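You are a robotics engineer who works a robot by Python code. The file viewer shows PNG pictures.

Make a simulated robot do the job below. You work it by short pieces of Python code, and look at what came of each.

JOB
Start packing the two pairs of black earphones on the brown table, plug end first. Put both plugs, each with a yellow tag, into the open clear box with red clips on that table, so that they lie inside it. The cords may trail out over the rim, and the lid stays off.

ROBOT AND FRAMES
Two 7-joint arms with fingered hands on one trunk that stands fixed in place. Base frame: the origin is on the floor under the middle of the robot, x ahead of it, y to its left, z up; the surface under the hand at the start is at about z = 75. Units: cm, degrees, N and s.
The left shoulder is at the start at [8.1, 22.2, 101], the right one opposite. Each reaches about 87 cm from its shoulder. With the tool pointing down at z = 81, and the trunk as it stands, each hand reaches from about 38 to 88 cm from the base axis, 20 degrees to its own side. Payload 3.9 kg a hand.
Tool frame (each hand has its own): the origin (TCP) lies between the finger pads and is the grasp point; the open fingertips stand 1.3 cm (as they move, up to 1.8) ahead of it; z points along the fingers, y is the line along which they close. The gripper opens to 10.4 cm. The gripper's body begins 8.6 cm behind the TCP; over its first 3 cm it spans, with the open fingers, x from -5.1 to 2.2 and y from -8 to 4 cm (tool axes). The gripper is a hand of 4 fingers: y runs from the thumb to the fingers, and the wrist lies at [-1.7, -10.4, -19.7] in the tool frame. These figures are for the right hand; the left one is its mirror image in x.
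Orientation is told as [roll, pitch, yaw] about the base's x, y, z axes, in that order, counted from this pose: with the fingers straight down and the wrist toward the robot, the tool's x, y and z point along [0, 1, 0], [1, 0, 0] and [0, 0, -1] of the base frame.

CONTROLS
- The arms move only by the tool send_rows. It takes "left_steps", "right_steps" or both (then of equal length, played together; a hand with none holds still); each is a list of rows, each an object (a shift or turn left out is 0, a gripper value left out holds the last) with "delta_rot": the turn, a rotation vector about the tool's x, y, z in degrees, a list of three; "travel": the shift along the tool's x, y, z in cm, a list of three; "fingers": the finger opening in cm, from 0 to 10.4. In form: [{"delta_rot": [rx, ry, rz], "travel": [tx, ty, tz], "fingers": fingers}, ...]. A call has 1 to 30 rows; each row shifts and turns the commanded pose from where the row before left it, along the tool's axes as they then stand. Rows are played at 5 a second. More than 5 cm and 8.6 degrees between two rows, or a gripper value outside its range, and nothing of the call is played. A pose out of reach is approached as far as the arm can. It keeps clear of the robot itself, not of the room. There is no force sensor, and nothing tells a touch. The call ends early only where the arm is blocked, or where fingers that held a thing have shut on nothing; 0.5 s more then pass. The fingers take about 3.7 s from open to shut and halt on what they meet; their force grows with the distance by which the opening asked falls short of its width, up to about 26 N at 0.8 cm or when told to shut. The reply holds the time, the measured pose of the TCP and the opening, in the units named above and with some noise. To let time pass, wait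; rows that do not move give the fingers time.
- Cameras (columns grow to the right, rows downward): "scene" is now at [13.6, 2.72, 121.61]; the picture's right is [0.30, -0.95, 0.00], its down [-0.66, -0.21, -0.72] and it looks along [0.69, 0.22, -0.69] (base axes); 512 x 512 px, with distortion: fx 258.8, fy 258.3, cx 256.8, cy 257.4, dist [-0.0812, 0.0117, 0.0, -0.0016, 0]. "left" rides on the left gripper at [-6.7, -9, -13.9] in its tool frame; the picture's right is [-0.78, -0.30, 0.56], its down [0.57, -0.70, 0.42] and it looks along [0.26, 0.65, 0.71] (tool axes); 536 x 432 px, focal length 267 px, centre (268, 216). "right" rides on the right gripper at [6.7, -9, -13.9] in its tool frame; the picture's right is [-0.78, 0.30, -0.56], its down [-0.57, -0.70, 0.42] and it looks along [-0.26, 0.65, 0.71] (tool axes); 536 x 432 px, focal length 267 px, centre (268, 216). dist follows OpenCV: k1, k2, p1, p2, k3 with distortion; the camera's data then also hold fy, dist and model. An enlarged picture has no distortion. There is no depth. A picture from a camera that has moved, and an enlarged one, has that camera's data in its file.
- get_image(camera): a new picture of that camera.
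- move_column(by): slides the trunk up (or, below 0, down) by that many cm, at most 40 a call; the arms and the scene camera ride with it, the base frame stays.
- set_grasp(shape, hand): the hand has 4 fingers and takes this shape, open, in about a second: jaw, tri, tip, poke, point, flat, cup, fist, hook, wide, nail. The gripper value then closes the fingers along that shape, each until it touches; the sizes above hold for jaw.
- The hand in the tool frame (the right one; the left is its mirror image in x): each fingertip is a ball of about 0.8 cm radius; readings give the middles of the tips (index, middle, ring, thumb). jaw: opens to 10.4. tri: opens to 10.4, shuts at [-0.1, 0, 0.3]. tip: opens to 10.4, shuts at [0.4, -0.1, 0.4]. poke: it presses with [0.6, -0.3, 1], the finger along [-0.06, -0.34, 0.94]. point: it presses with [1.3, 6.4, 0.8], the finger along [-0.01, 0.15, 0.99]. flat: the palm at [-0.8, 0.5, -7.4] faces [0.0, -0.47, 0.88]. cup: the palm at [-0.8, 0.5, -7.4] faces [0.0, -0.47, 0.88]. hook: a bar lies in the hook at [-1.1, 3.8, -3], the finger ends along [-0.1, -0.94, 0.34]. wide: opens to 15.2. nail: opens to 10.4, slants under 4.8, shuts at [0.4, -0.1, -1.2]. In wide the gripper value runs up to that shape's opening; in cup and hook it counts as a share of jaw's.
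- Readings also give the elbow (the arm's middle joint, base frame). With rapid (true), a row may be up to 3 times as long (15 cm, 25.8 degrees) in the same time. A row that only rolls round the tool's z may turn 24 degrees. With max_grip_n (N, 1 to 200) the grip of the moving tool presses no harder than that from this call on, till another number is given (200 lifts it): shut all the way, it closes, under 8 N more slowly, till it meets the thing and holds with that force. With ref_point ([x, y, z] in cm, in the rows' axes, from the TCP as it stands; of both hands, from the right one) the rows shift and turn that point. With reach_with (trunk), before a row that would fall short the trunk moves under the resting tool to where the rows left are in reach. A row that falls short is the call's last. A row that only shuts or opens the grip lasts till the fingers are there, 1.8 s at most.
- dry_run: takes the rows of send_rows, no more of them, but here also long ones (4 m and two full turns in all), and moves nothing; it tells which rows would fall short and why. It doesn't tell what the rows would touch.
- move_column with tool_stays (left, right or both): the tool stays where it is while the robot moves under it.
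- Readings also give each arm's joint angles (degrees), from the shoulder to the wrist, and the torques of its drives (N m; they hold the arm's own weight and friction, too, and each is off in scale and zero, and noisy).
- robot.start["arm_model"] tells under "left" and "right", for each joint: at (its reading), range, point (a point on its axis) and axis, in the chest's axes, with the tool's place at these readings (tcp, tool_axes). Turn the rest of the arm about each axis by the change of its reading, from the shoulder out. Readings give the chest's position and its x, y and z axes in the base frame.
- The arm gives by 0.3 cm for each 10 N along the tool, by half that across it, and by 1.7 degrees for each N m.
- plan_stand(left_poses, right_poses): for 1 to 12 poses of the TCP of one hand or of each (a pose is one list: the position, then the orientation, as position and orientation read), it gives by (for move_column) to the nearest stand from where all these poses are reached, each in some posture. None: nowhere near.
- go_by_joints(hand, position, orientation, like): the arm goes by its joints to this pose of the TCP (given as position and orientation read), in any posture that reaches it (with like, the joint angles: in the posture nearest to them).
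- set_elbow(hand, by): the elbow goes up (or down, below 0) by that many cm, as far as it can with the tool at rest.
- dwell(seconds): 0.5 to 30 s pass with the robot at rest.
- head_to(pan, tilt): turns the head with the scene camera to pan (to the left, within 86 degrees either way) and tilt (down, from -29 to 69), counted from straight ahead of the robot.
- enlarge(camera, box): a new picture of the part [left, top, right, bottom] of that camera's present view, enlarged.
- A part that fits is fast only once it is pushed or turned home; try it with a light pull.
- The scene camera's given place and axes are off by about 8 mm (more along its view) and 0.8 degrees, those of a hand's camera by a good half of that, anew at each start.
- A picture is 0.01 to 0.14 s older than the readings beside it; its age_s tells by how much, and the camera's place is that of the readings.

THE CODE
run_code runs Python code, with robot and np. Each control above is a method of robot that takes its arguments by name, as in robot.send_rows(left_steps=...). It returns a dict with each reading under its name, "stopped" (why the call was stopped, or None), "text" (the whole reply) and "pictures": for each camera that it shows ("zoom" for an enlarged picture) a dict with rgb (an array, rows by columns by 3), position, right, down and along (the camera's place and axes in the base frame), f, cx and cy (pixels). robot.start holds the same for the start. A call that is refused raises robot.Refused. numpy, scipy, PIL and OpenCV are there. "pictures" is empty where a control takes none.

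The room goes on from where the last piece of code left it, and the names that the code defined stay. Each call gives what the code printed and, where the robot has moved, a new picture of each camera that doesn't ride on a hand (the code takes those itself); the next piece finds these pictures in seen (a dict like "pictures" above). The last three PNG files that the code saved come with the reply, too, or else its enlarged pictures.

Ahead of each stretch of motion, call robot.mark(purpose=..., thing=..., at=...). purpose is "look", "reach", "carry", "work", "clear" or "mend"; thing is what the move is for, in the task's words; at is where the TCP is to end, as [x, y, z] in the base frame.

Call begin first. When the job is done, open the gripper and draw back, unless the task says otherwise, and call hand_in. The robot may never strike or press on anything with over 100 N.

Request:
begin()

```text
The code runs in /workdir/runs/start0.
time: 0.0
left_position: [49.51, 38.57, 107.84]
left_orientation: [0.0, 0.0, 0.0]
left_opening: 10.35
left_shape: jaw
left_fingertips: [[-1.16, 5.98, 0.24], [1.11, 5.95, 0.43], [3.45, 5.95, -0.02], [0.01, -5.99, 0.09]]
left_joint angles: [33.8, 85.7, 12.8, 113.8, 86.2, -100.7, 31.8]
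left_joint torques: [11.13, 8.85, 6.63, -0.74, -0.67, 0.7, 0.18]
left_elbow: [16.03, 50.11, 102.37]
right_position: [59.9, -9.39, 102.61]
right_orientation: [0.0, 0.1, 0.1]
right_opening: 10.35
right_shape: jaw
right_fingertips: [[1.21, 5.92, 0.32], [-1.11, 6.06, 0.48], [-3.5, 5.91, -0.02], [-0.01, -6.0, 0.11]]
right_joint angles: [73.0, 43.8, -33.9, 106.8, 55.3, -108.2, 58.0]
right_joint torques: [15.06, 4.42, 5.12, 1.14, -1.07, 0.53, 0.24]
right_elbow: [35.16, -34.73, 100.0]
trunk travel left (down, up): [-45.9, 48.1]
chest position: [0.1, 0.01, 100.6]
chest axes: [[1.0, -0.0002, -0.0002], [0.0002, 1.0, -0.0001], [0.0002, 0.0001, 1.0]]
head pan, tilt: [17.6, 43.7]
at 0 s; pictures: scene
```

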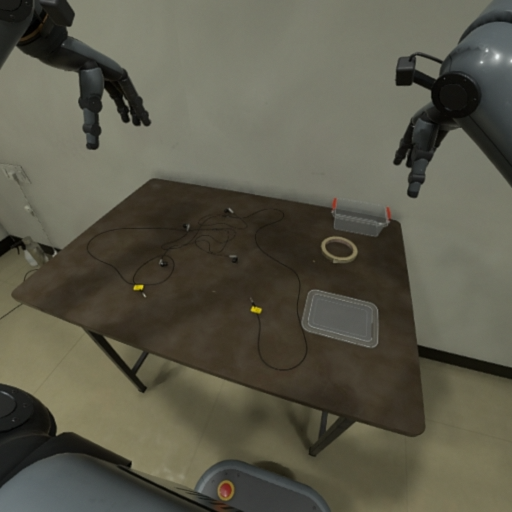

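```python
import json
print(robot.start.keys())
print(robot.start['arm_model'])
p=robot.start['pictures']['scene']
print({k:v for k,v in p.items() if k!='rgb'})
from PIL import Image
def sv(r,name,cam='zoom'):
    Image.fromarray(r['pictures'][cam]['rgb']).save(name)
    return r['pictures'][cam]
zA=sv(robot.enlarge(camera='scene',box=[70,170,290,390]),'zA.png')
zB=sv(robot.enlarge(camera='scene',box=[220,170,440,390]),'zB.png')
print({k:v for k,v in zA.items() if k!='rgb'}, zA['rgb'].shape)
```

```text
dict_keys(['stopped', 'text', 'time', 'left_position', 'left_orientation', 'left_opening', 'left_shape', 'left_fingertips', 'left_joint angles', 'left_joint torques', 'left_elbow', 'right_position', 'right_orientation', 'right_opening', 'right_shape', 'right_fingertips', 'right_joint angles', 'right_joint torques', 'right_elbow', 'trunk travel left (down, up)', 'chest position', 'chest axes', 'head pan, tilt', 'pictures', 'arm_model'])
{'left': {'at': [33.79, 85.75, 12.76, 113.82, 86.22, -100.75, 31.81], 'range': [[-66.0, 170.0], [-23.0, 147.0], [-147.0, 147.0], [2.0, 144.0], [-164.0, 164.0], [-115.0, 115.0], [-172.0, 172.0]], 'point': [[6.98, 15.34, 0.01], [8.12, 22.19, 0.34], [9.89, 30.68, 0.21], [16.08, 50.1, 2.01], [23.52, 46.96, 9.92], [38.96, 40.2, 26.97], [42.27, 40.2, 22.58]], 'axis': [[0.0001, -0.9553, -0.2956], [0.831, -0.1644, 0.5314], [-0.2033, -0.979, 0.015], [0.6886, -0.1539, -0.7087], [-0.5547, 0.5177, -0.6514], [-0.4207, -0.8499, -0.3173], [-0.6018, -0.0002, 0.7986]], 'slides': [False, False, False, False, False, False, False], 'tcp': [49.41, 38.52, 7.32], 'tool_axes': [[-0.0003, 1.0, 0.0], [1.0, 0.0003, 0.0], [0.0, 0.0, -1.0]]}, 'right': {'at': [73.0, 43.84, -33.94, 106.82, 55.34, -108.15, 58.03], 'range': [[-66.0, 170.0], [-23.0, 147.0], [-147.0, 147.0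], [2.0, 144.0], [-164.0, 164.0], [-115.0, 115.0], [-172.0, 172.0]], 'point': [[6.98, -15.36, 0.01], [8.95, -21.89, 1.39], [16.36, -26.27, 0.38], [35.1, -34.46, -0.38], [40.29, -26.51, 5.77], [49.42, -11.08, 21.69], [52.73, -11.08, 17.3]], 'axis': [[-0.0001, -0.9554, 0.2954], [-0.2923, -0.2825, -0.9137], [0.8547, -0.5058, -0.117], [-0.1928, -0.5185, 0.833], [0.2141, 0.8063, 0.5514], [0.678, -0.529, 0.5103], [0.6015, 0.0002, -0.7989]], 'slides': [False, False, False, False, False, False, False], 'tcp': [59.86, -9.4, 2.03], 'tool_axes': [[-0.0005, 1.0, -0.0001], [1.0, 0.0005, -0.0004], [-0.0004, -0.0001, -1.0]]}}
{'position': array([ 13.6 ,   2.72, 121.61]), 'right': array([ 0.3015, -0.9535,  0.    ]), 'down': array([-0.6585, -0.2083, -0.7232]), 'along': array([ 0.6895,  0.218 , -0.6906]), 'f': 258.8, 'cx': 256.8, 'cy': 257.4, 'fy': 258.3, 'dist': array([-0.0812,  0.0117,  0.    , -0.0016,  0.    ]), 'model': 'radial', 'age_s': 0.019}
{'position': array([ 13.6 ,   2.72, 121.61]), 'right': array([ 0.3015, -0.9535,  0.    ]), 'down': array([-0.6585, -0.2083, -0.7232]), 'along': array([ 0.6895,  0.218 , -0.6906]), 'f': 567.8, 'cx': 436.1, 'cy': 201.8, 'age_s': 0.019} (512, 512, 3)
at 0 s; pictures: zA.png, zB.png
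```

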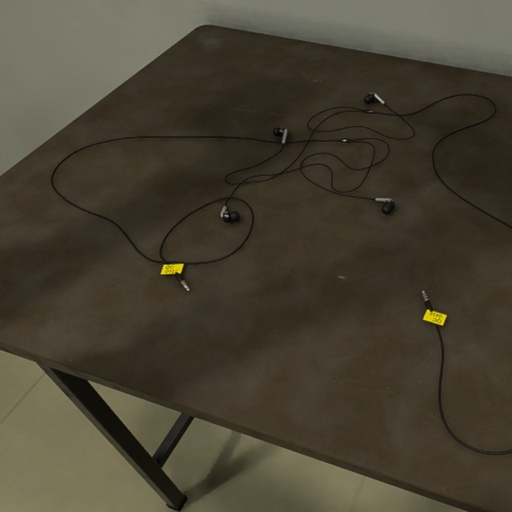

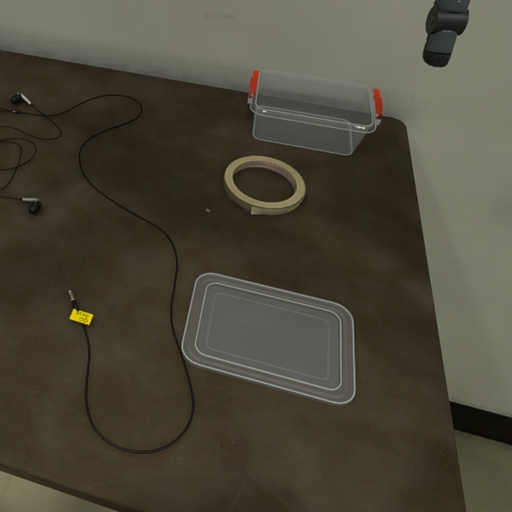

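```python
z1=sv(robot.enlarge(camera='scene',box=[118,268,162,312]),'z1.png')
z2=sv(robot.enlarge(camera='scene',box=[233,286,277,330]),'z2.png')
z3=sv(robot.enlarge(camera='scene',box=[315,180,405,270]),'z3.png')
```

```text
at 0 s; pictures: z1.png, z2.png, z3.png
```

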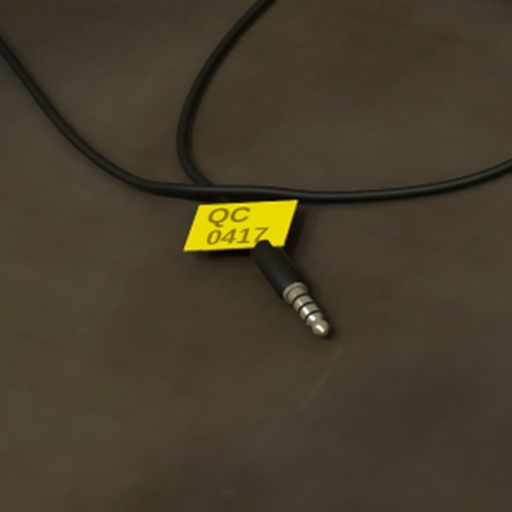

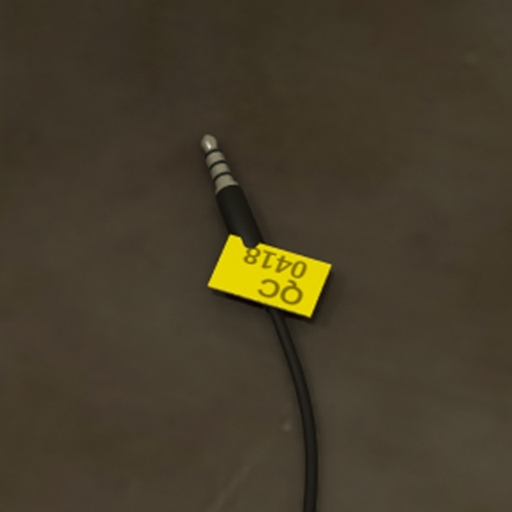

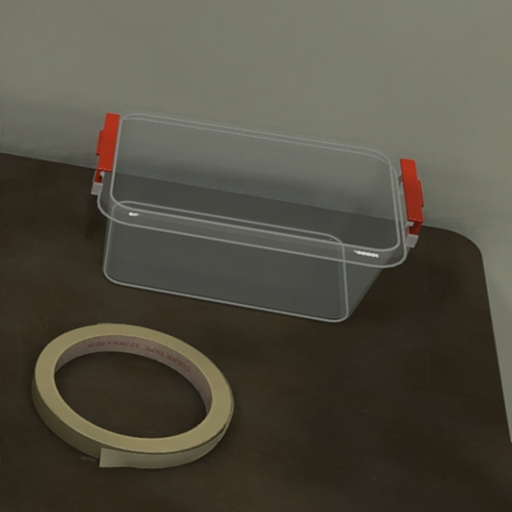

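```python
L0=sv(robot.get_image(camera='left'),'L0.png','left')
R0=sv(robot.get_image(camera='right'),'R0.png','right')
for p in (L0,R0): print({k:v for k,v in p.items() if k!='rgb'})
```

```text
{'position': array([ 40.54,  31.8 , 121.82]), 'right': array([-0.2973, -0.7756, -0.5569]), 'down': array([-0.7006,  0.5734, -0.4247]), 'along': array([ 0.6488,  0.2639, -0.7138]), 'f': 267.0, 'cx': 268.0, 'cy': 216.0, 'age_s': 0.017}
{'position': array([ 50.89,  -2.8 , 116.66]), 'right': array([ 0.2973, -0.775 ,  0.5575]), 'down': array([-0.701 , -0.5736, -0.4236]), 'along': array([ 0.6482, -0.2649, -0.7139]), 'f': 267.0, 'cx': 268.0, 'cy': 216.0, 'age_s': 0.027}
at 0 s; pictures: L0.png, R0.png
```

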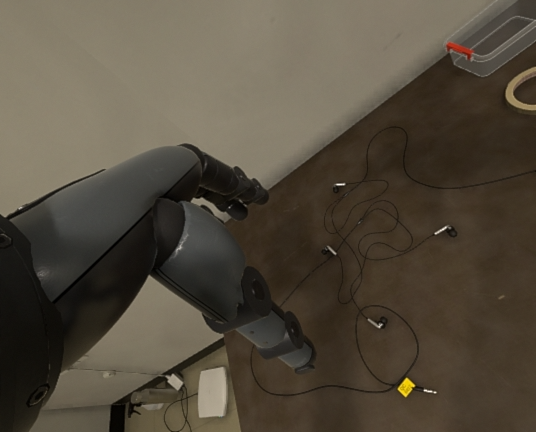

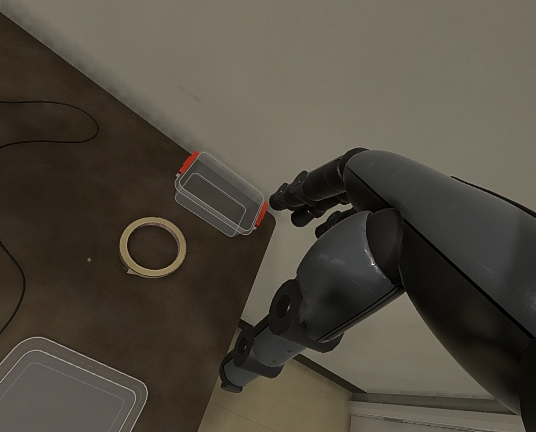

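```python
import cv2
def ray(p,u,v):
    if 'dist' in p:
        K=np.array([[p['f'],0,p['cx']],[0,p['fy'],p['cy']],[0,0,1]])
        x,y=cv2.undistortPoints(np.array([[[u,v]]],float),K,np.array(p['dist']))[0,0]
    else:
        x=(u-p['cx'])/p['f'];y=(v-p['cy'])/p['f']
    d=np.array(p['along'])+x*np.array(p['right'])+y*np.array(p['down'])
    return np.array(p['position']),d/np.linalg.norm(d)
def onz(p,u,v,z=75):
    o,d=ray(p,u,v);return o+d*(z-o[2])/d[2]
def tri(*obs):
    A=np.zeros((3,3));b=np.zeros(3);rs=[ray(*o) for o in obs]
    for o,d in rs:
        M=np.eye(3)-np.outer(d,d);A+=M;b+=M@o
    X=np.linalg.solve(A,b)
    return X,[round(float(np.linalg.norm(np.cross(X-o,d))),2) for o,d in rs]
def proj(p,X):
    d=np.array(X)-p['position'];z=d@p['along']
    x=d@p['right']/z;y=d@p['down']/z
    if 'dist' in p:
        K=np.array([[p['f'],0,p['cx']],[0,p['fy'],p['cy']],[0,0,1]])
        return cv2.projectPoints(np.array([[x,y,1.]]),np.zeros(3),np.zeros(3),K,np.array(p['dist']))[0][0,0]
    return np.array([p['cx']+p['f']*x,p['cy']+p['f']*y])
np.set_printoptions(precision=2,suppress=True)
zL1=sv(robot.enlarge(camera='left',box=[385,358,445,418]),'zL1.png')
zR3=sv(robot.enlarge(camera='right',box=[165,135,280,250]),'zR3.png')
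zL2=sv(robot.enlarge(camera='left',box=[290,115,500,345]),'zL2.png')
print('plug1 tip',onz(z1,322,331,75.2),'body',onz(z1,295,291,75.3),onz(z1,262,248,75.3))
print('plug2 tip',onz(z2,207,138,75.2),'body',onz(z2,227,188,75.3),onz(z2,249,243,75.3))
for uv in [(104,280),(345,321),(116,202),(342,237)]: print('box bottom',onz(z3,*uv))
S=robot.start['pictures']['scene']
for uv in [(11,294),(153,178),(400,220),(424,435)]: print('table',onz(S,*uv))
```

```text
plug1 tip [39.93 37.5  75.2 ] body [40.59 38.57 75.3 ] [41.34 39.91 75.3 ]
plug2 tip [47.01 14.7  75.2 ] body [45.93 13.93 75.3 ] [44.85 13.14 75.3 ]
box bottom [79.02 -0.76 75.  ]
box bottom [ 79.23 -13.34  75.  ]
box bottom [86.94 -0.73 75.  ]
box bottom [ 87.24 -13.37  75.  ]
table [30.01 70.13 75.  ]
table [91.24 70.33 75.  ]
table [ 90.34 -20.84  75.  ]
table [ 29.22 -20.2   75.  ]
at 0 s; pictures: zL1.png, zR3.png, zL2.png
```

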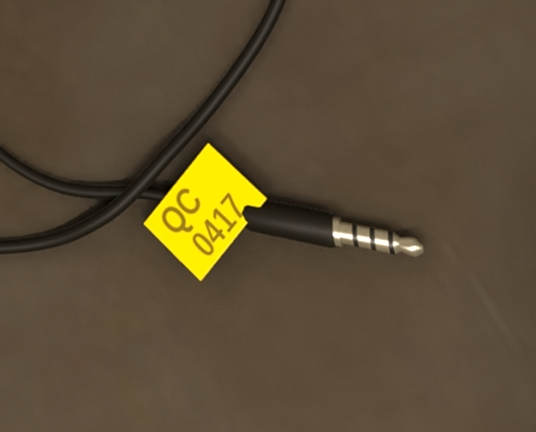

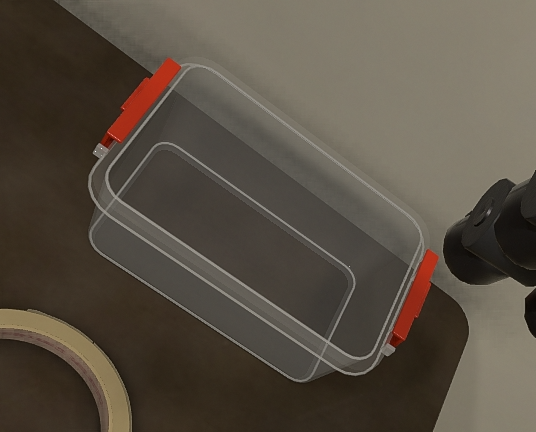

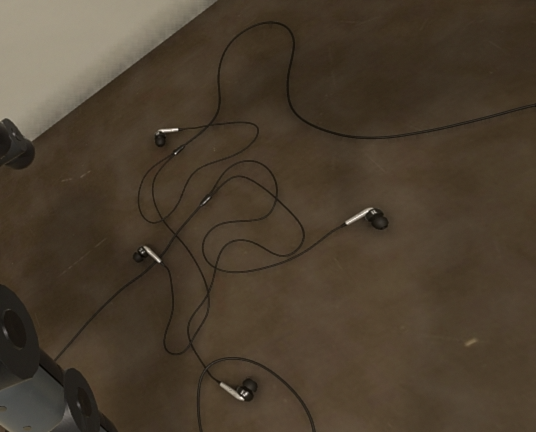

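```python
print('tip',tri((z1,324,335),(zL1,424,247)))
print('neck',tri((z1,295,289),(zL1,334,232)))
print('tag',tri((z1,183,251),(zL1,201,281)),tri((z1,298,200),(zL1,208,143)),tri((z1,199,205),(zL1,144,223)))
print('box bottom',tri((z3,105,277),(zR3,90,240)),tri((z3,345,320),(zR3,305,381)),tri((z3,118,202),(zR3,160,143)),tri((z3,340,239),(zR3,353,275)))
print('clips',tri((z3,108,113),(zR3,170,58)),tri((z3,415,161),(zR3,439,256)),tri((z3,97,189),(zR3,100,151)),tri((z3,412,241),(zR3,389,350)))
# top view
def topview(p,z=75.1,x0=25,x1=95,y0=-25,y1=75,s=10):
    ys=np.arange(y1,y0,-1/s);xs=np.arange(x1,x0,-1/s)
    Y,X=np.meshgrid(ys,xs)
    P=np.stack([X,Y,np.full_like(X,z)],-1)-p['position']
    zz=P@p['along'];u=p['cx']+p['f']*(P@p['right'])/zz;v=p['cy']+p['f']*(P@p['down'])/zz
    return cv2.remap(p['rgb'],u.astype('f4'),v.astype('f4'),cv2.INTER_CUBIC)
zs=[robot.enlarge(camera='scene',box=[a,b,a+110,b+110])['pictures']['zoom'] for a in (60,150,240,320) for b in (180,275)]
def mosaic(zs):
    T=None
    for z in zs:
        t=topview(z);m=cv2.erode((t.sum(-1)>0).astype('u1'),np.ones((5,5),'u1'))>0
        if T is None:T=np.zeros_like(t)
        T[m]=t[m]
    T=np.clip(T.astype(float)*1.8,0,255).astype('u1')
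    for x in range(30,95,10): cv2.line(T,(0,(95-x)*10),(15,(95-x)*10),(255,255,255));cv2.putText(T,str(x),(17,(95-x)*10),0,.4,(255,255,255))
    for y in range(-20,75,10): cv2.line(T,((75-y)*10,0),((75-y)*10,15),(255,255,255));cv2.putText(T,str(y),((75-y)*10,27),0,.4,(255,255,255))
    return T
T0=mosaic(zs)
Image.fromarray(T0).save('top.png')
```

```text
tip (array([40.23, 37.34, 74.96]), [0.34, 0.34])
neck (array([40.95, 38.54, 75.1 ]), [0.29, 0.29])
tag (array([41.02, 41.16, 75.3 ]), [0.35, 0.35]) (array([42.87, 39.71, 75.35]), [0.32, 0.32]) (array([42.14, 41.57, 75.36]), [0.36, 0.36])
box bottom (array([78.37, -0.8 , 75.65]), [0.07, 0.07]) (array([ 78.82, -13.17,  75.35]), [0.04, 0.04]) (array([85.17, -0.69, 76.17]), [0.06, 0.06]) (array([ 86.24, -12.94,  75.48]), [0.15, 0.15])
clips (array([84.82,  0.99, 81.86]), [0.04, 0.04]) (array([ 85.64, -14.97,  81.33]), [0.07, 0.07]) (array([79.06,  0.79, 80.62]), [0.05, 0.05]) (array([ 79.7 , -14.92,  80.21]), [0.02, 0.02])
at 0 s; pictures: top.png
```

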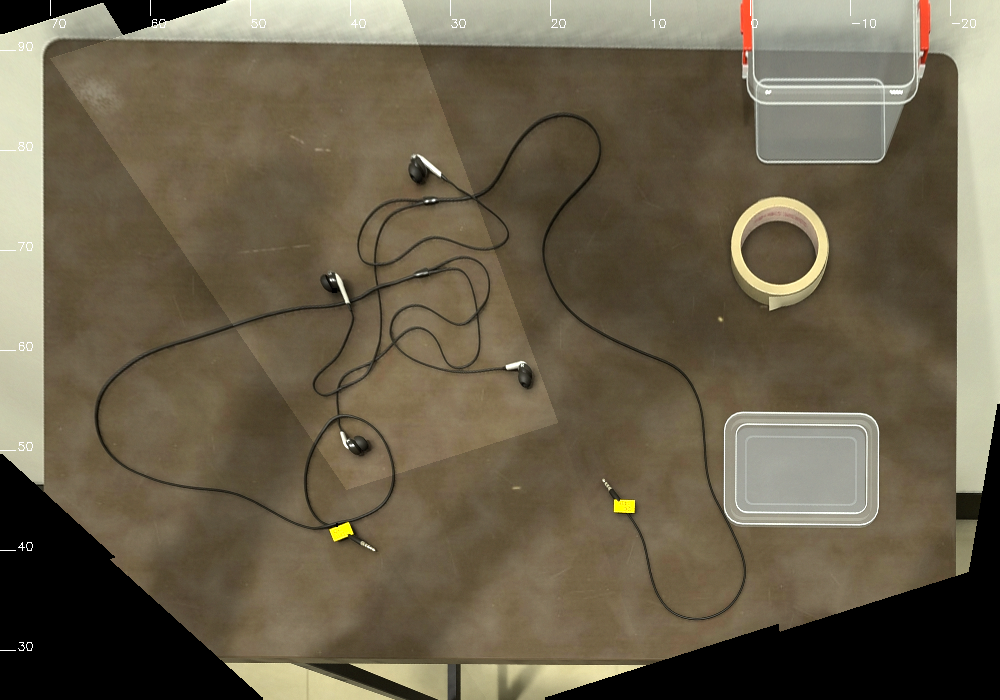

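```python
from scipy.spatial.transform import Rotation as Ro, Slerp
from scipy.optimize import least_squares
R0m=np.array([[0,1,0],[1,0,0],[0,0,-1.]]).T
def Rof(rpy): return Ro.from_euler('xyz',rpy,degrees=True).as_matrix()@R0m
def rpyof(R): return Ro.from_matrix(R@R0m.T).as_euler('xyz',degrees=True)
AM=robot.start['arm_model'];chest=np.array(robot.start['chest position'])
def fk(h,q,dz=0):
    m=AM[h];R=np.eye(3);t=np.zeros(3);pts=[]
    for i in range(7):
        p=np.array(m['point'][i]);a=np.array(m['axis'][i])
        pts.append(R@p+t+chest+[0,0,dz])
        Ri=Ro.from_rotvec(a*np.radians(q[i]-m['at'][i])).as_matrix()
        t=t+R@(p-Ri@p);R=R@Ri
    return R@np.array(m['tcp'])+t+chest+[0,0,dz],R@np.array(m['tool_axes']).T,np.array(pts)
def ik(h,P,rpy,dz=0,q0=None):
    m=AM[h];rg=np.array(m['range']);Rt=Rof(rpy);q0=np.array(m['at'] if q0 is None else q0)
    def f(q):
        p,R,_=fk(h,q,dz);return np.r_[p-P,20*Ro.from_matrix(R@Rt.T).as_rotvec(),0.002*(q-q0)]
    s=least_squares(f,np.clip(q0,rg[:,0]+3,rg[:,1]-3),bounds=(rg[:,0]+2,rg[:,1]-2))
    return s.x,np.linalg.norm(s.fun[:6])
print('wall',onz(S,421,357,0),onz(S,510,379,0))
for h,P,rpy in [('left',[41.3,39.3,76],[0,0,-30]),('left',[45.5,13.5,76],[0,0,-54]),('right',[45.5,13.5,76],[0,0,126]),('right',[45.5,13.5,76],[0,0,-54]),
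  ('right',[82,-8,78],[0,0,0]),('right',[82,-8,78],[0,0,20]),('right',[82,-8,78],[0,0,45]),('right',[82,-8,78],[0,-10,20]),('right',[82,-8,90],[0,-10,20]),
  ('left',[82,-7,79],[0,0,-20]),('left',[82,-7,79],[0,-10,-20]),('left',[82,-7,79],[0,-15,-20]),('left',[82,-7,79],[0,-20,-20]),('left',[82,-7,79],[0,-30,-20]),('left',[82,-7,88],[0,-20,-20])]:
    q,e=ik(h,np.array(P,float),rpy)
    r=robot.plan_stand(**{h+'_poses':[P+rpy]})
    print(h,P,rpy,q.round(0),round(e,2),'|',r['text'][:200])
```

```text
wall [ 90.78 -59.39  -0.  ] [  90.34 -102.73    0.  ]
left [41.3, 39.3, 76] [0, 0, -30] [-22.  49.  27. 133.  72. -79. -15.] 0.0 | by: 0.0
left [45.5, 13.5, 76] [0, 0, -54] [ 16.  62. -24. 138.  64. -68.   5.] 0.0 | by: 0.0
right [45.5, 13.5, 76] [0, 0, 126] [ 55.  12. -44.  91.  83. -92. -51.] 0.0 | by: 0.0
right [45.5, 13.5, 76] [0, 0, -54] [  91.    7.  -84.   93.   72. -113.  156.] 0.0 | by: 0.0
right [82, -8, 78] [0, 0, 0] [ 80.  15. -60.  32.  52. -57.  37.] 0.01 | by: None
right [82, -8, 78] [0, 0, 20] [ 84.  14. -62.  23.  75. -51.   5.] 0.05 | by: None
right [82, -8, 78] [0, 0, 45] [ 84.  16. -57.  21.  90. -53. -31.] 1.87 | by: None
right [82, -8, 78] [0, -10, 20] [ 68.  25. -50.  52.  50. -47.  19.] 0.0 | by: None
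right [82, -8, 90] [0, -10, 20] [ 77.  27. -45.  54.  54. -59.  17.] 0.0 | by: None
left [82, -7, 79] [0, 0, -20] [ 92.   2. -90.  21.  89. -42.  23.] 2.65 | by: None
left [82, -7, 79] [0, -10, -20] [ 90.   2. -91.  21.  85. -35.  26.] 0.4 | by: None
left [82, -7, 79] [0, -15, -20] [ 78.   3. -52.  31.  39. -40.  29.] 0.01 | by: None
left [82, -7, 79] [0, -20, -20] [ 71.   6. -48.  40.  27. -38.  34.] 0.0 | by: None
left [82, -7, 79] [0, -30, -20] [ 61.   5. -41.  47.   6. -31.  42.] 0.0 | by: -10.0
left [82, -7, 88] [0, -20, -20] [ 77.  10. -46.  46.  33. -48.  32.] 0.0 | by: None
at 0 s; pictures: scene
```

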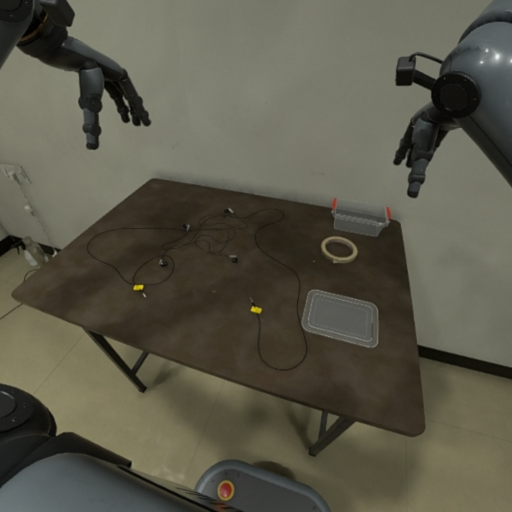

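```python
state=dict(robot.start)
def pose(h): return np.array(state[h+'_position'],float),Rof(state[h+'_orientation'])
def rows_from(P0,Rm0,poses):
    rows=[];P,R=P0,Rm0
    for it in poses:
        Pn,Rn=np.array(it[0],float),it[1]
        row={'travel':(R.T@(Pn-P)).tolist(),'delta_rot':np.degrees(Ro.from_matrix(R.T@Rn).as_rotvec()).tolist()}
        if len(it)>2 and it[2] is not None: row['fingers']=float(it[2])
        rows.append(row);P,R=Pn,Rn
    return rows
def dry(h,wps):
    rows=rows_from(*pose(h),[(w[0],Rof(w[1])) for w in wps])
    return robot.dry_run(**{h+'_steps':rows})['text']
for pit in (-15,-20,-25,-30):
    print('L',pit,dry('left',[([41.3,39.3,76],[0,0,-30]),([45,35,92],[0,0,-30]),([82,-7,88],[0,pit,-20]),([82,-7,79],[0,pit,-20])]))
for pit,yaw in ((0,10),(-10,20),(-15,20),(-15,45)):
    print('R',pit,yaw,dry('right',[([45.5,13.5,84],[0,0,126]),([45.5,13.5,76],[0,0,126]),([48,13.5,90],[0,0,120]),([82,-8,88],[0,pit,yaw]),([82,-8,78],[0,pit,yaw])]))
print('L2',dry('left',[([45.5,13.5,84],[0,0,-54]),([45.5,13.5,76],[0,0,-54])]))
print('R1',dry('right',[([41.3,39.3,86],[0,0,150]),([41.3,39.3,76],[0,0,150])]))
```

```text
L -15 left hand would fall short: row 3 (row 3: the arm would meet the other arm; short by 0.7 cm and 0.0 degrees; another posture of the arm reaches the last pose; with reach_with the robot looks for a place from which the rows are in reach)
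left fingertips at the last pose, as now bent (base frame): [[86.9, -10.1, 80.3], [87.8, -8.0, 80.3], [88.6, -5.7, 80.6], [76.5, -5.0, 77.4]]
L -20 every row is in reach
left fingertips at the last pose, as now bent (base frame): [[86.8, -10.1, 80.8], [87.7, -8.0, 80.8], [88.4, -5.7, 81.1], [76.7, -5.1, 76.9]]
L -25 every row is in reach
left fingertips at the last pose, as now bent (base frame): [[86.7, -10.0, 81.3], [87.6, -7.9, 81.3], [88.2, -5.6, 81.6], [76.9, -5.2, 76.5]]
L -30 every row is in reach
left fingertips at the last pose, as now bent (base frame): [[86.5, -9.9, 81.8], [87.4, -7.8, 81.7], [88.0, -5.5, 82.1], [77.1, -5.3, 76.0]]
R 0 10 every row is in reach
right fingertips at the last pose, as now bent (base frame): [[87.6, -5.8, 77.8], [88.1, -8.1, 77.7], [88.4, -10.5, 78.1], [76.1, -9.1, 78.0]]
R -10 20 every row is in reach
right fingertips at the last pose, as now bent (base frame): [[87.1, -4.9, 78.8], [88.0, -7.0, 78.7], [88.6, -9.3, 79.1], [76.5, -10.0, 76.9]]
R -15 20 every row is in reach
right fingertips at the last pose, as now bent (base frame): [[87.0, -4.9, 79.3], [87.9, -7.1, 79.2], [88.5, -9.4, 79.6], [76.6, -10.0, 76.4]]
R -15 45 every row is in reach
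right fingertips at the last pose, as now bent (base frame): [[85.2, -3.1, 79.3], [86.9, -4.6, 79.2], [88.5, -6.5, 79.6], [77.9, -12.1, 76.4]]
L2 every row is in reach
left fingertips at the last pose, as now bent (base frame): [[47.9, 8.0, 75.8], [49.8, 9.3, 75.7], [51.8, 10.7, 76.1], [41.9, 18.3, 76.0]]
R1 right hand would fall short: row 1, 2 (row 1: the arm would meet the robot's body; short by 8.9 cm and 25.0 degrees; no clear posture reaches the last pose from here; with reach_with the robot looks for a place from which the rows are in reach)
right fingertips at the last pose, as now bent (base frame): [[35.7, 41.2, 75.7], [36.7, 43.3, 75.6], [38.0, 45.3, 76.0], [46.6, 36.3, 75.9]]
at 0 s; pictures: scene
```

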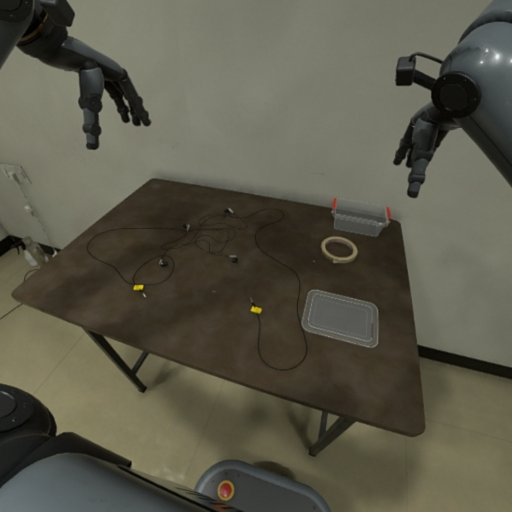

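```python
def upd(r):
    for k,v in r.items():
        if k!='pictures': state[k]=v
    return r
def rep(h):
    print('t',state['time'],'stopped',state['stopped'])
    for k in ('position','orientation','opening','fingertips','joint angles','joint torques','elbow'): print(' ',k,state[h+'_'+k])
robot.mark(purpose='reach',thing='earphone plug with yellow tag (QC 0418)',at=[45.9,13.9,76.8])
r=upd(robot.set_grasp(shape='nail',hand='right'))
print(r['text'])
Rn=sv(robot.get_image(camera='right'),'Rn.png','right')
zh=sv(robot.enlarge(camera='scene',box=[370,80,500,210]),'zh.png')
```

```text
time: 0.9
left_position: [49.49, 38.59, 107.84]
left_orientation: [0.0, 0.0, 0.0]
left_opening: 10.35
left_shape: jaw
left_fingertips: [[-1.16, 5.98, 0.24], [1.11, 5.95, 0.43], [3.45, 5.95, -0.02], [0.01, -5.99, 0.09]]
left_joint angles: [33.8, 85.7, 12.8, 113.8, 86.2, -100.7, 31.8]
left_joint torques: [11.11, 8.74, 7.0, -0.67, -0.66, 0.72, 0.14]
left_elbow: [16.03, 50.11, 102.37]
right_position: [59.9, -9.37, 102.61]
right_orientation: [0.0, 0.1, 0.1]
right_opening: 9.83
right_shape: nail
right_fingertips: [[1.21, 5.85, 0.31], [-1.15, -0.35, -4.06], [-3.04, -0.82, -5.12], [-0.01, -6.0, 0.11]]
right_joint angles: [73.0, 43.8, -33.9, 106.8, 55.3, -108.2, 58.0]
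right_joint torques: [15.56, 4.48, 4.86, 0.94, -1.05, 0.51, 0.2]
right_elbow: [35.16, -34.67, 99.99]
trunk travel left (down, up): [-45.9, 48.1]
chest position: [0.09, 0.01, 100.6]
chest axes: [[1.0, 0.0001, -0.0001], [-0.0001, 1.0, -0.0001], [0.0001, 0.0001, 1.0]]
head pan, tilt: [17.6, 43.7]
at 1 s; pictures: scene, Rn.png, zh.png
```

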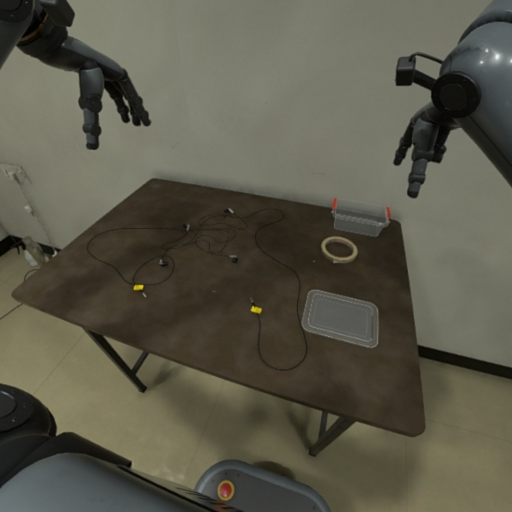

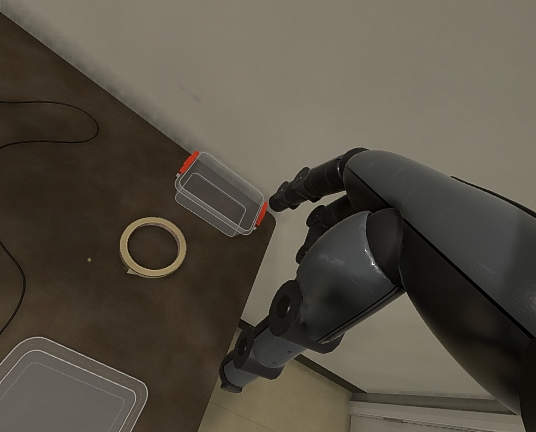

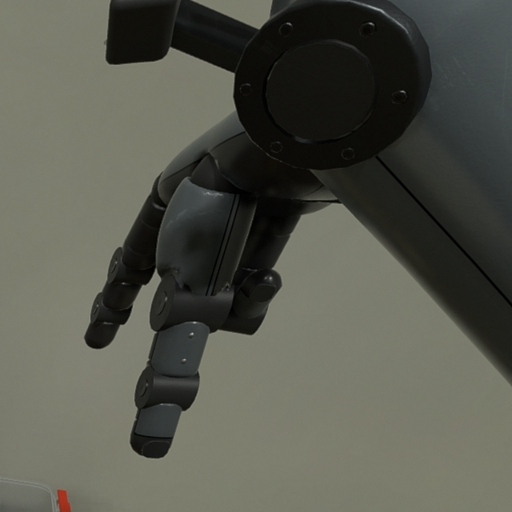

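```python
from scipy.interpolate import PchipInterpolator
def path(h,wps,vmax=3.5,wmax=7.5,f0=None,f1=None,ramp=3):
    P0,Rm=pose(h)
    Ps=np.array([P0]+[w[0] for w in wps],float);Es=np.array([state[h+'_orientation']]+[w[1] for w in wps],float)
    cost=lambda Pa,Ea,Pb,Eb:max(np.linalg.norm(Pb-Pa)/vmax,np.degrees(Ro.from_matrix(Rof(Ea).T@Rof(Eb)).magnitude())/wmax)
    s=np.r_[0,np.cumsum([max(cost(Ps[i],Es[i],Ps[i+1],Es[i+1]),1e-3) for i in range(len(wps))])]
    fP=PchipInterpolator(s,Ps);fE=PchipInterpolator(s,Es)
    ss=np.linspace(0,s[-1],300);PP=fP(ss);EE=fE(ss)
    c=np.r_[0,np.cumsum([cost(PP[i],EE[i],PP[i+1],EE[i+1])+1e-9 for i in range(299)])]
    n=1
    while True:
        w=np.array([min(1,(i+1)/ramp,(n-i)/ramp) for i in range(n)])
        if w.sum()>=c[-1]:break
        n+=1
    u=np.cumsum(w)/w.sum();sk=np.interp(u*c[-1],c,ss)
    poses=[(fP(k),Rof(fE(k)),None if f1 is None else (f1 if f0 is None else f0+(f1-f0)*min(1,(i+1)/max(1,n-2)))) for i,k in enumerate(sk)]
    return rows_from(P0,Rm,poses)
def go(h,rows,**kw):
    for i in range(0,len(rows),30):
        r=upd(robot.send_rows(**{h+'_steps':rows[i:i+30]},**kw))
        if r['stopped']: print('STOP',r['text']);break
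    rep(h);return r
hd2=35.8
g2=np.array([45.65,13.7,81.0])
R2=Rof([0,0,hd2+90]);P2=g2-R2@[0.4,-0.1,0]
rows=path('right',[(P2+[2,-3,7],[0,0,hd2+70]),(P2,[0,0,hd2+90])],f0=9.8,f1=1.8)
print(len(rows));d=robot.dry_run(right_steps=rows)['text'];print(d)
if d.startswith('every'):
    go('right',rows)
    Rh=sv(robot.get_image(camera='right'),'Rh.png','right')
    u,v=proj(Rh,[45.65,13.7,77.5]);print(u,v)
    zRh=sv(robot.enlarge(camera='right',box=[int(u-70),int(v-70),int(u+70),int(v+70)]),'zRh.png')
```

```text
19
every row is in reach
right fingertips at the last pose, as now bent (base frame): [[41.6, 18.0, 80.7], [47.0, 14.4, 85.1], [48.8, 15.2, 86.1], [49.5, 9.2, 80.9]]
t 5.2 stopped None
  position [45.9, 14.15, 80.88]
  orientation [0.1, 0.1, 126.0]
  opening 1.76
  fingertips [[0.92, 1.44, -1.21], [-1.1, -0.36, -4.58], [-3.0, -0.77, -5.43], [0.08, -1.85, -1.31]]
  joint angles [65.8, 16.9, -47.2, 90.5, 93.7, -88.2, -47.4]
  joint torques [15.36, 0.81, 5.18, 3.94, -0.04, 0.47, 0.22]
  elbow [36.24, -22.59, 91.66]
240.25571163186152 282.73369391878134
at 5 s; pictures: scene, Rh.png, zRh.png
```

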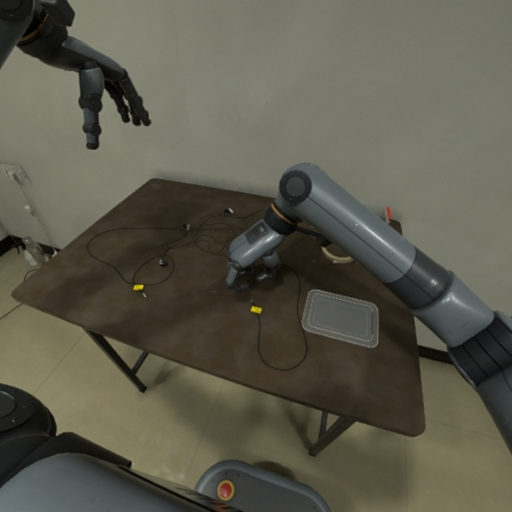

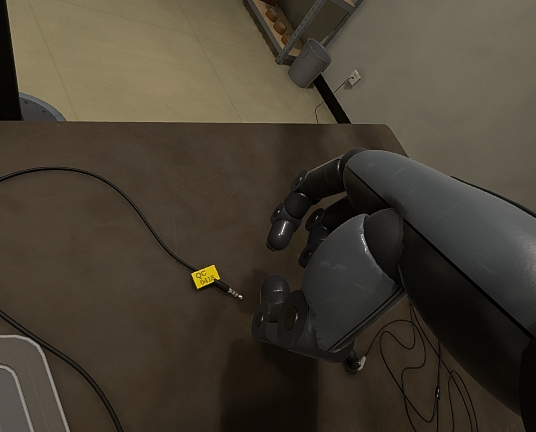

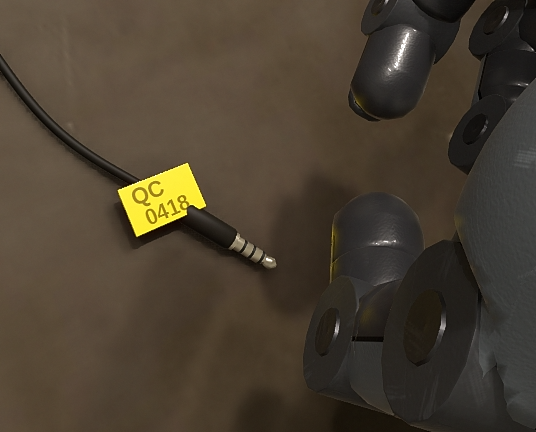

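```python
def tips(h):
    P,R=pose(h);return np.array([P+R@t for t in state[h+'_fingertips']])
def overlay(p,pts,name,rad=0.8,gain=1.5):
    im=np.clip(p['rgb'].astype(float)*gain,0,255).astype('u1');im=cv2.resize(im,None,fx=2,fy=2,interpolation=cv2.INTER_CUBIC)
    for X in pts:
        u,v=proj(p,X);rr=p['f']*rad/((np.array(X)-p['position'])@p['along'])
        cv2.circle(im,(int(2*u),int(2*v)),int(2*rr),(0,255,0),1);cv2.circle(im,(int(2*u),int(2*v)),2,(255,0,0),-1)
    Image.fromarray(im).save(name)
print('tip',tri((z2,207,135),(zRh,277,266)))
print('neck',tri((z2,227,188),(zRh,234,241)))
print('tag',tri((z2,208,286),(zRh,189,163)),tri((z2,311,318),(zRh,117,190)),tri((z2,332,265),(zRh,136,237)))
for z in (75.0,75.3,75.6): print(z,onz(zRh,277,266,z),onz(zRh,234,241,z),onz(zRh,190,214,z))
print(tips('right'))
zS=robot.enlarge(camera='scene',box=[215,245,295,325])['pictures']['zoom']
overlay(zS,tips('right'),'o1.png');overlay(zRh,tips('right'),'o2.png')
```

```text
tip (array([46.87, 14.62, 75.45]), [0.04, 0.04])
neck (array([45.79, 13.84, 75.43]), [0.07, 0.07])
tag (array([43.48, 13.47, 75.61]), [0.03, 0.03]) (array([43.4 , 11.44, 75.6 ]), [0.04, 0.04]) (array([44.61, 11.41, 75.6 ]), [0.05, 0.05])
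75.0 [46.88 14.85 75.  ] [45.77 14.01 75.  ] [44.64 13.19 75.  ]
75.3 [46.86 14.67 75.3 ] [45.77 13.84 75.3 ] [44.65 13.03 75.3 ]
75.6 [46.84 14.49 75.6 ] [45.76 13.67 75.6 ] [44.66 12.88 75.6 ]
[[44.31 14.78 82.09]
 [47.   14.52 85.46]
 [48.78 15.3  86.31]
 [46.92 12.61 82.19]]
at 5 s; pictures: o1.png, o2.png
```

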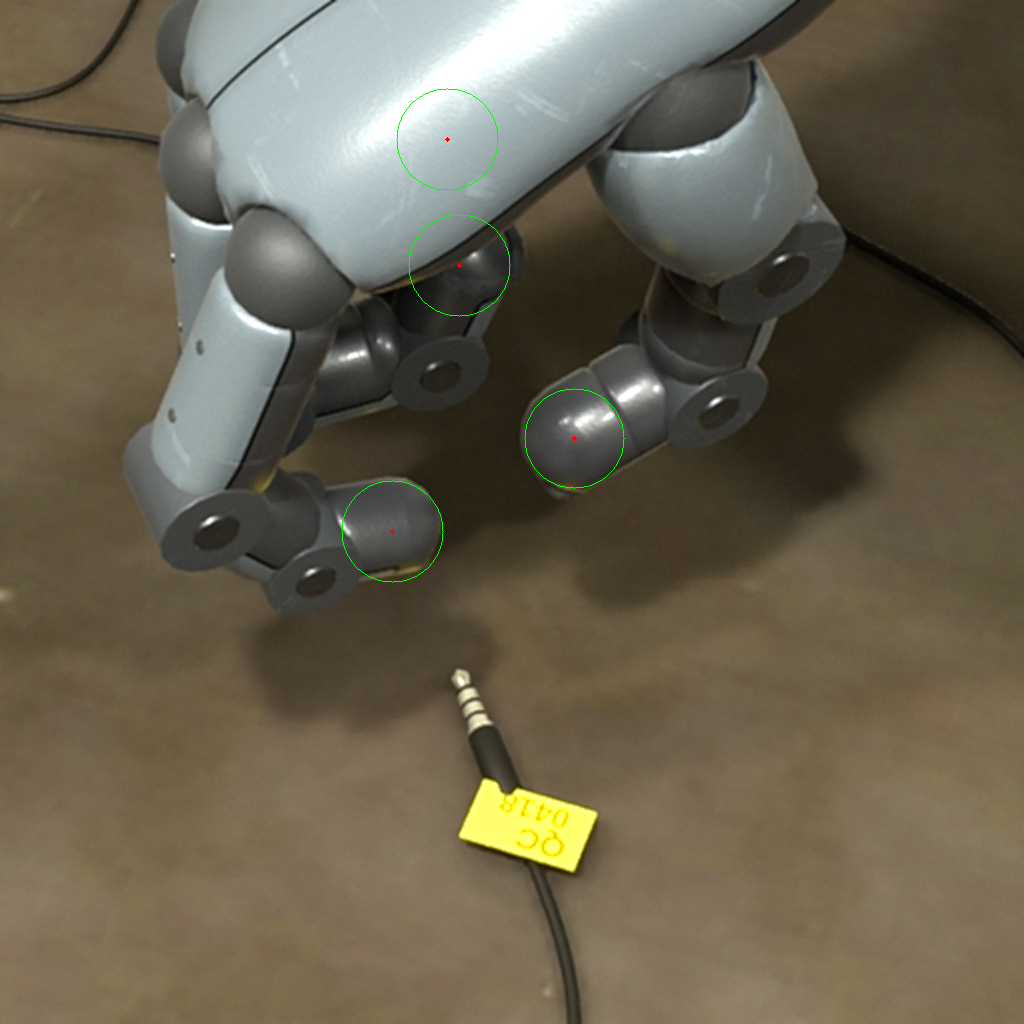

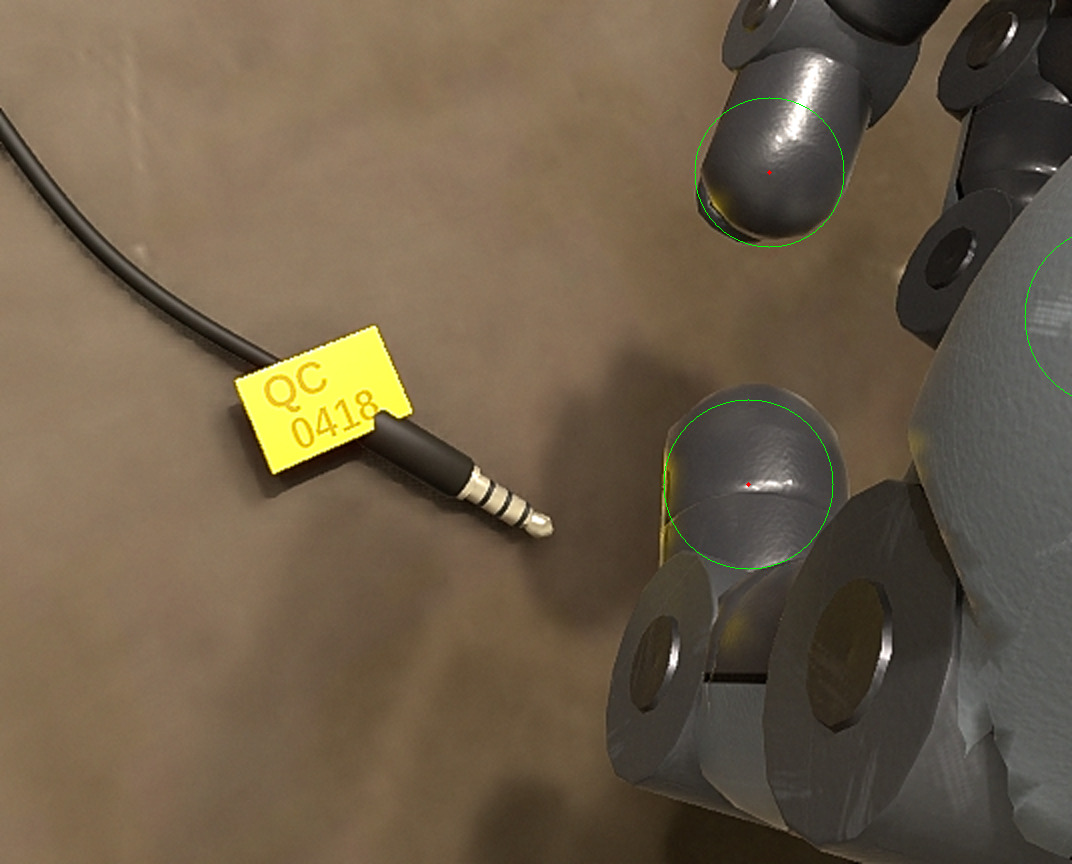

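```python
ax=np.array([np.cos(np.radians(36.3)),np.sin(np.radians(36.3)),0])
g2=np.array([45.78,13.84,75.15])-0.45*ax
yaw2=121.5
R2=Rof([0,0,yaw2]);P2=g2-R2@[0.47,-0.15,0]
robot.mark(purpose='reach',thing='earphone plug with yellow tag (QC 0418)',at=[float(P2[0]),float(P2[1]),74.7])
rows=path('right',[(P2+[0,0,2.5],[0,0,yaw2]),(P2,[0,0,yaw2])],vmax=1.5)
go('right',rows)
def look(h,X,name,half=55,shalf=30):
    p=robot.get_image(camera=h)['pictures'][h];u,v=proj(p,X)
    a=robot.enlarge(camera=h,box=[int(u-half),int(v-half),int(u+half),int(v+half)])['pictures']['zoom']
    s=robot.get_image(camera='scene')['pictures']['scene'];u,v=proj(s,X)
    b=robot.enlarge(camera='scene',box=[int(u-shalf),int(v-shalf),int(u+shalf),int(v+shalf)])['pictures']['zoom']
    for q,n in ((a,'h'),(b,'s')): Image.fromarray(np.clip(q['rgb']*1.6,0,255).astype('u1')).save(name+n+'.png')
    return a,b
a,b=look('right',g2+[0,0,.5],'g')
```

```text
t 6.9 stopped None
  position [45.81, 13.7, 75.25]
  orientation [0.2, 0.1, 121.3]
  opening 1.75
  fingertips [[0.94, 1.56, -1.21], [-1.1, -0.36, -4.58], [-3.0, -0.77, -5.43], [0.08, -1.85, -1.31]]
  joint angles [59.9, 17.9, -51.0, 92.2, 88.2, -82.5, -46.5]
  joint torques [14.98, -0.51, 5.11, 4.27, -0.2, 0.55, 0.19]
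  elbow [34.93, -24.02, 88.7]
at 7 s; pictures: scene, gh.png, gs.png
```

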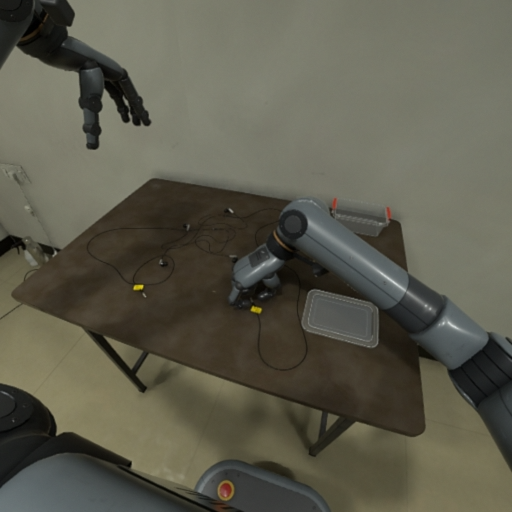

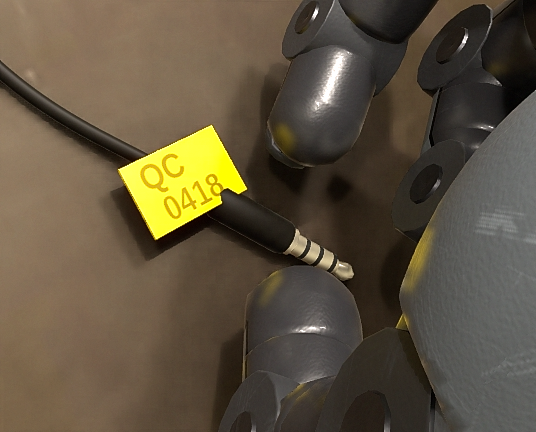

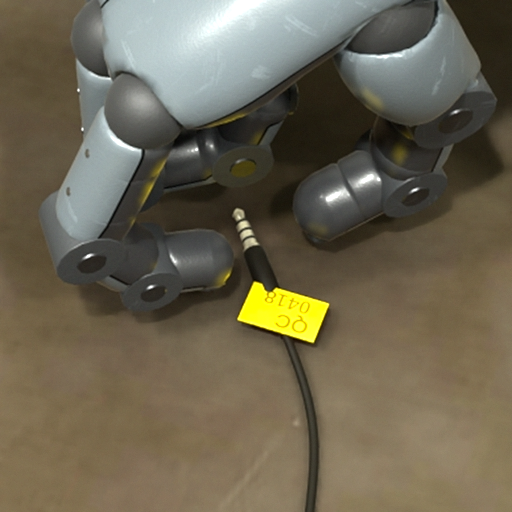

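```python
go('right',[{'travel':[0,0,0.35]},{'travel':[0,0,0.25]}])
a,b=look('right',g2+[0,0,.5],'g')
```

```text
t 7.6 stopped None
  position [45.87, 13.74, 74.65]
  orientation [0.2, 0.1, 121.3]
  opening 1.75
  fingertips [[0.94, 1.56, -1.21], [-1.1, -0.36, -4.58], [-3.0, -0.77, -5.43], [0.08, -1.85, -1.31]]
  joint angles [59.4, 17.8, -51.5, 91.9, 87.8, -82.1, -47.0]
  joint torques [14.01, 1.16, 5.51, 4.18, -0.17, 0.54, 0.19]
  elbow [34.41, -24.02, 88.32]
at 8 s; pictures: scene, gh.png, gs.png
```

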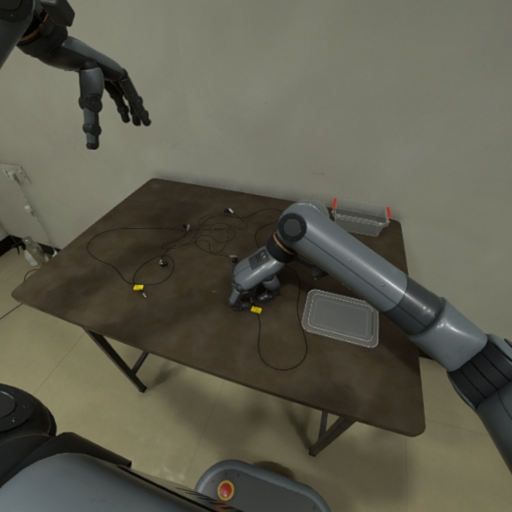

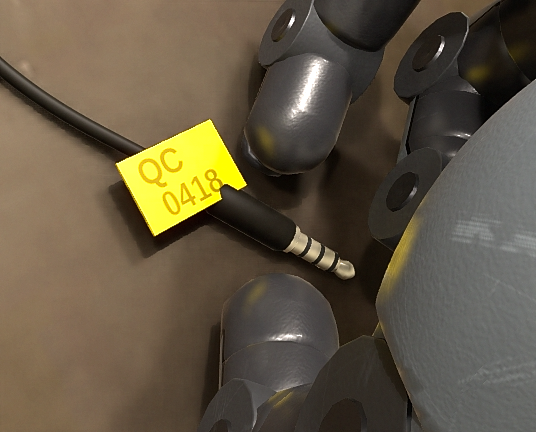

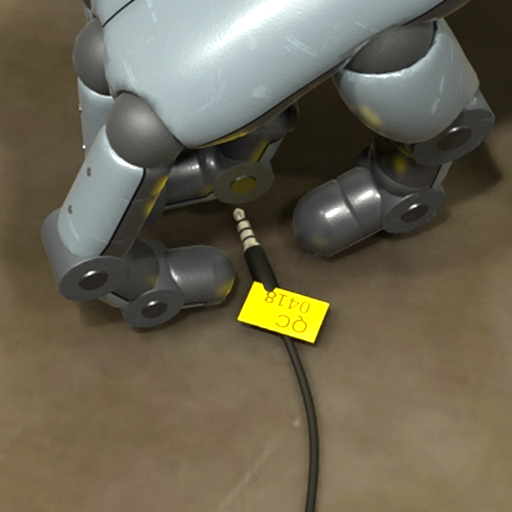

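```python
go('right',[{'travel':[0,0,0.22]}])
a,b=look('right',g2+[0,0,.5],'g')
```

```text
t 8.3 stopped None
  position [45.76, 13.74, 74.45]
  orientation [0.1, 0.1, 121.3]
  opening 1.88
  fingertips [[0.94, 1.56, -1.21], [-1.1, -0.36, -4.58], [-3.0, -0.77, -5.43], [0.08, -1.85, -1.31]]
  joint angles [59.3, 17.9, -51.5, 92.1, 87.7, -82.0, -46.9]
  joint torques [14.03, -0.12, 4.3, 3.97, -0.09, 0.36, 0.17]
  elbow [34.41, -24.02, 88.32]
at 8 s; pictures: scene, gh.png, gs.png
```

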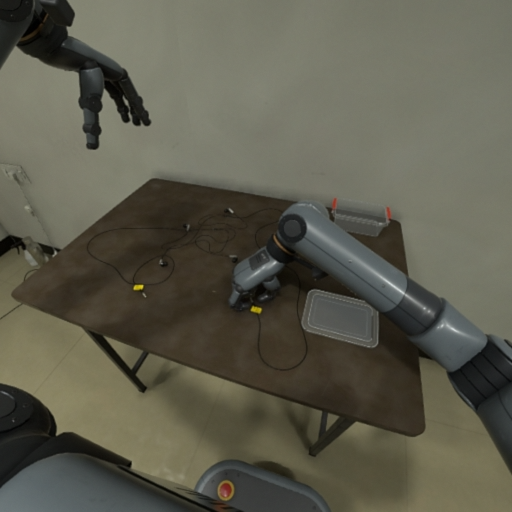

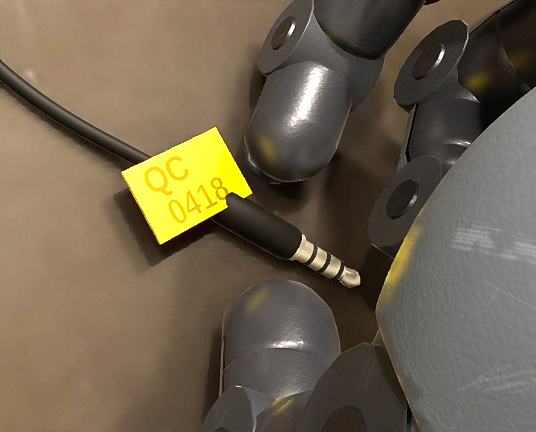

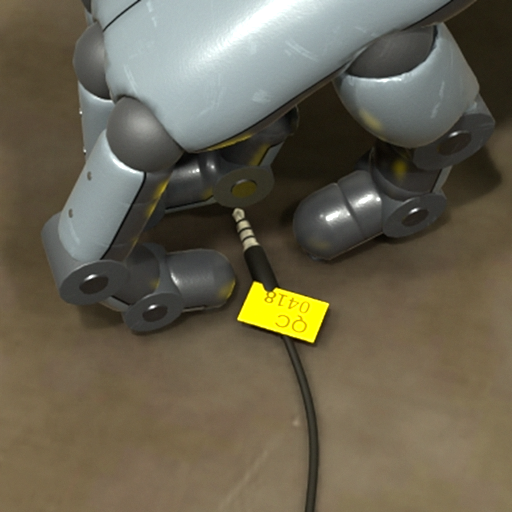

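```python
go('right',[{'fingers':0}],max_grip_n=5)
a,b=look('right',g2+[0,0,.5],'g')
```

```text
t 10.0 stopped None
  position [45.73, 13.76, 74.43]
  orientation [0.2, 0.1, 121.3]
  opening 0.27
  fingertips [[0.85, 0.7, -1.25], [-1.07, -0.24, -5.11], [-2.9, -0.65, -5.9], [0.08, -1.1, -1.42]]
  joint angles [59.3, 17.8, -51.5, 92.1, 87.7, -82.0, -46.9]
  joint torques [14.43, 0.93, 4.74, 4.33, -0.23, 0.33, 0.22]
  elbow [34.41, -24.02, 88.32]
at 10 s; pictures: scene, gh.png, gs.png
```

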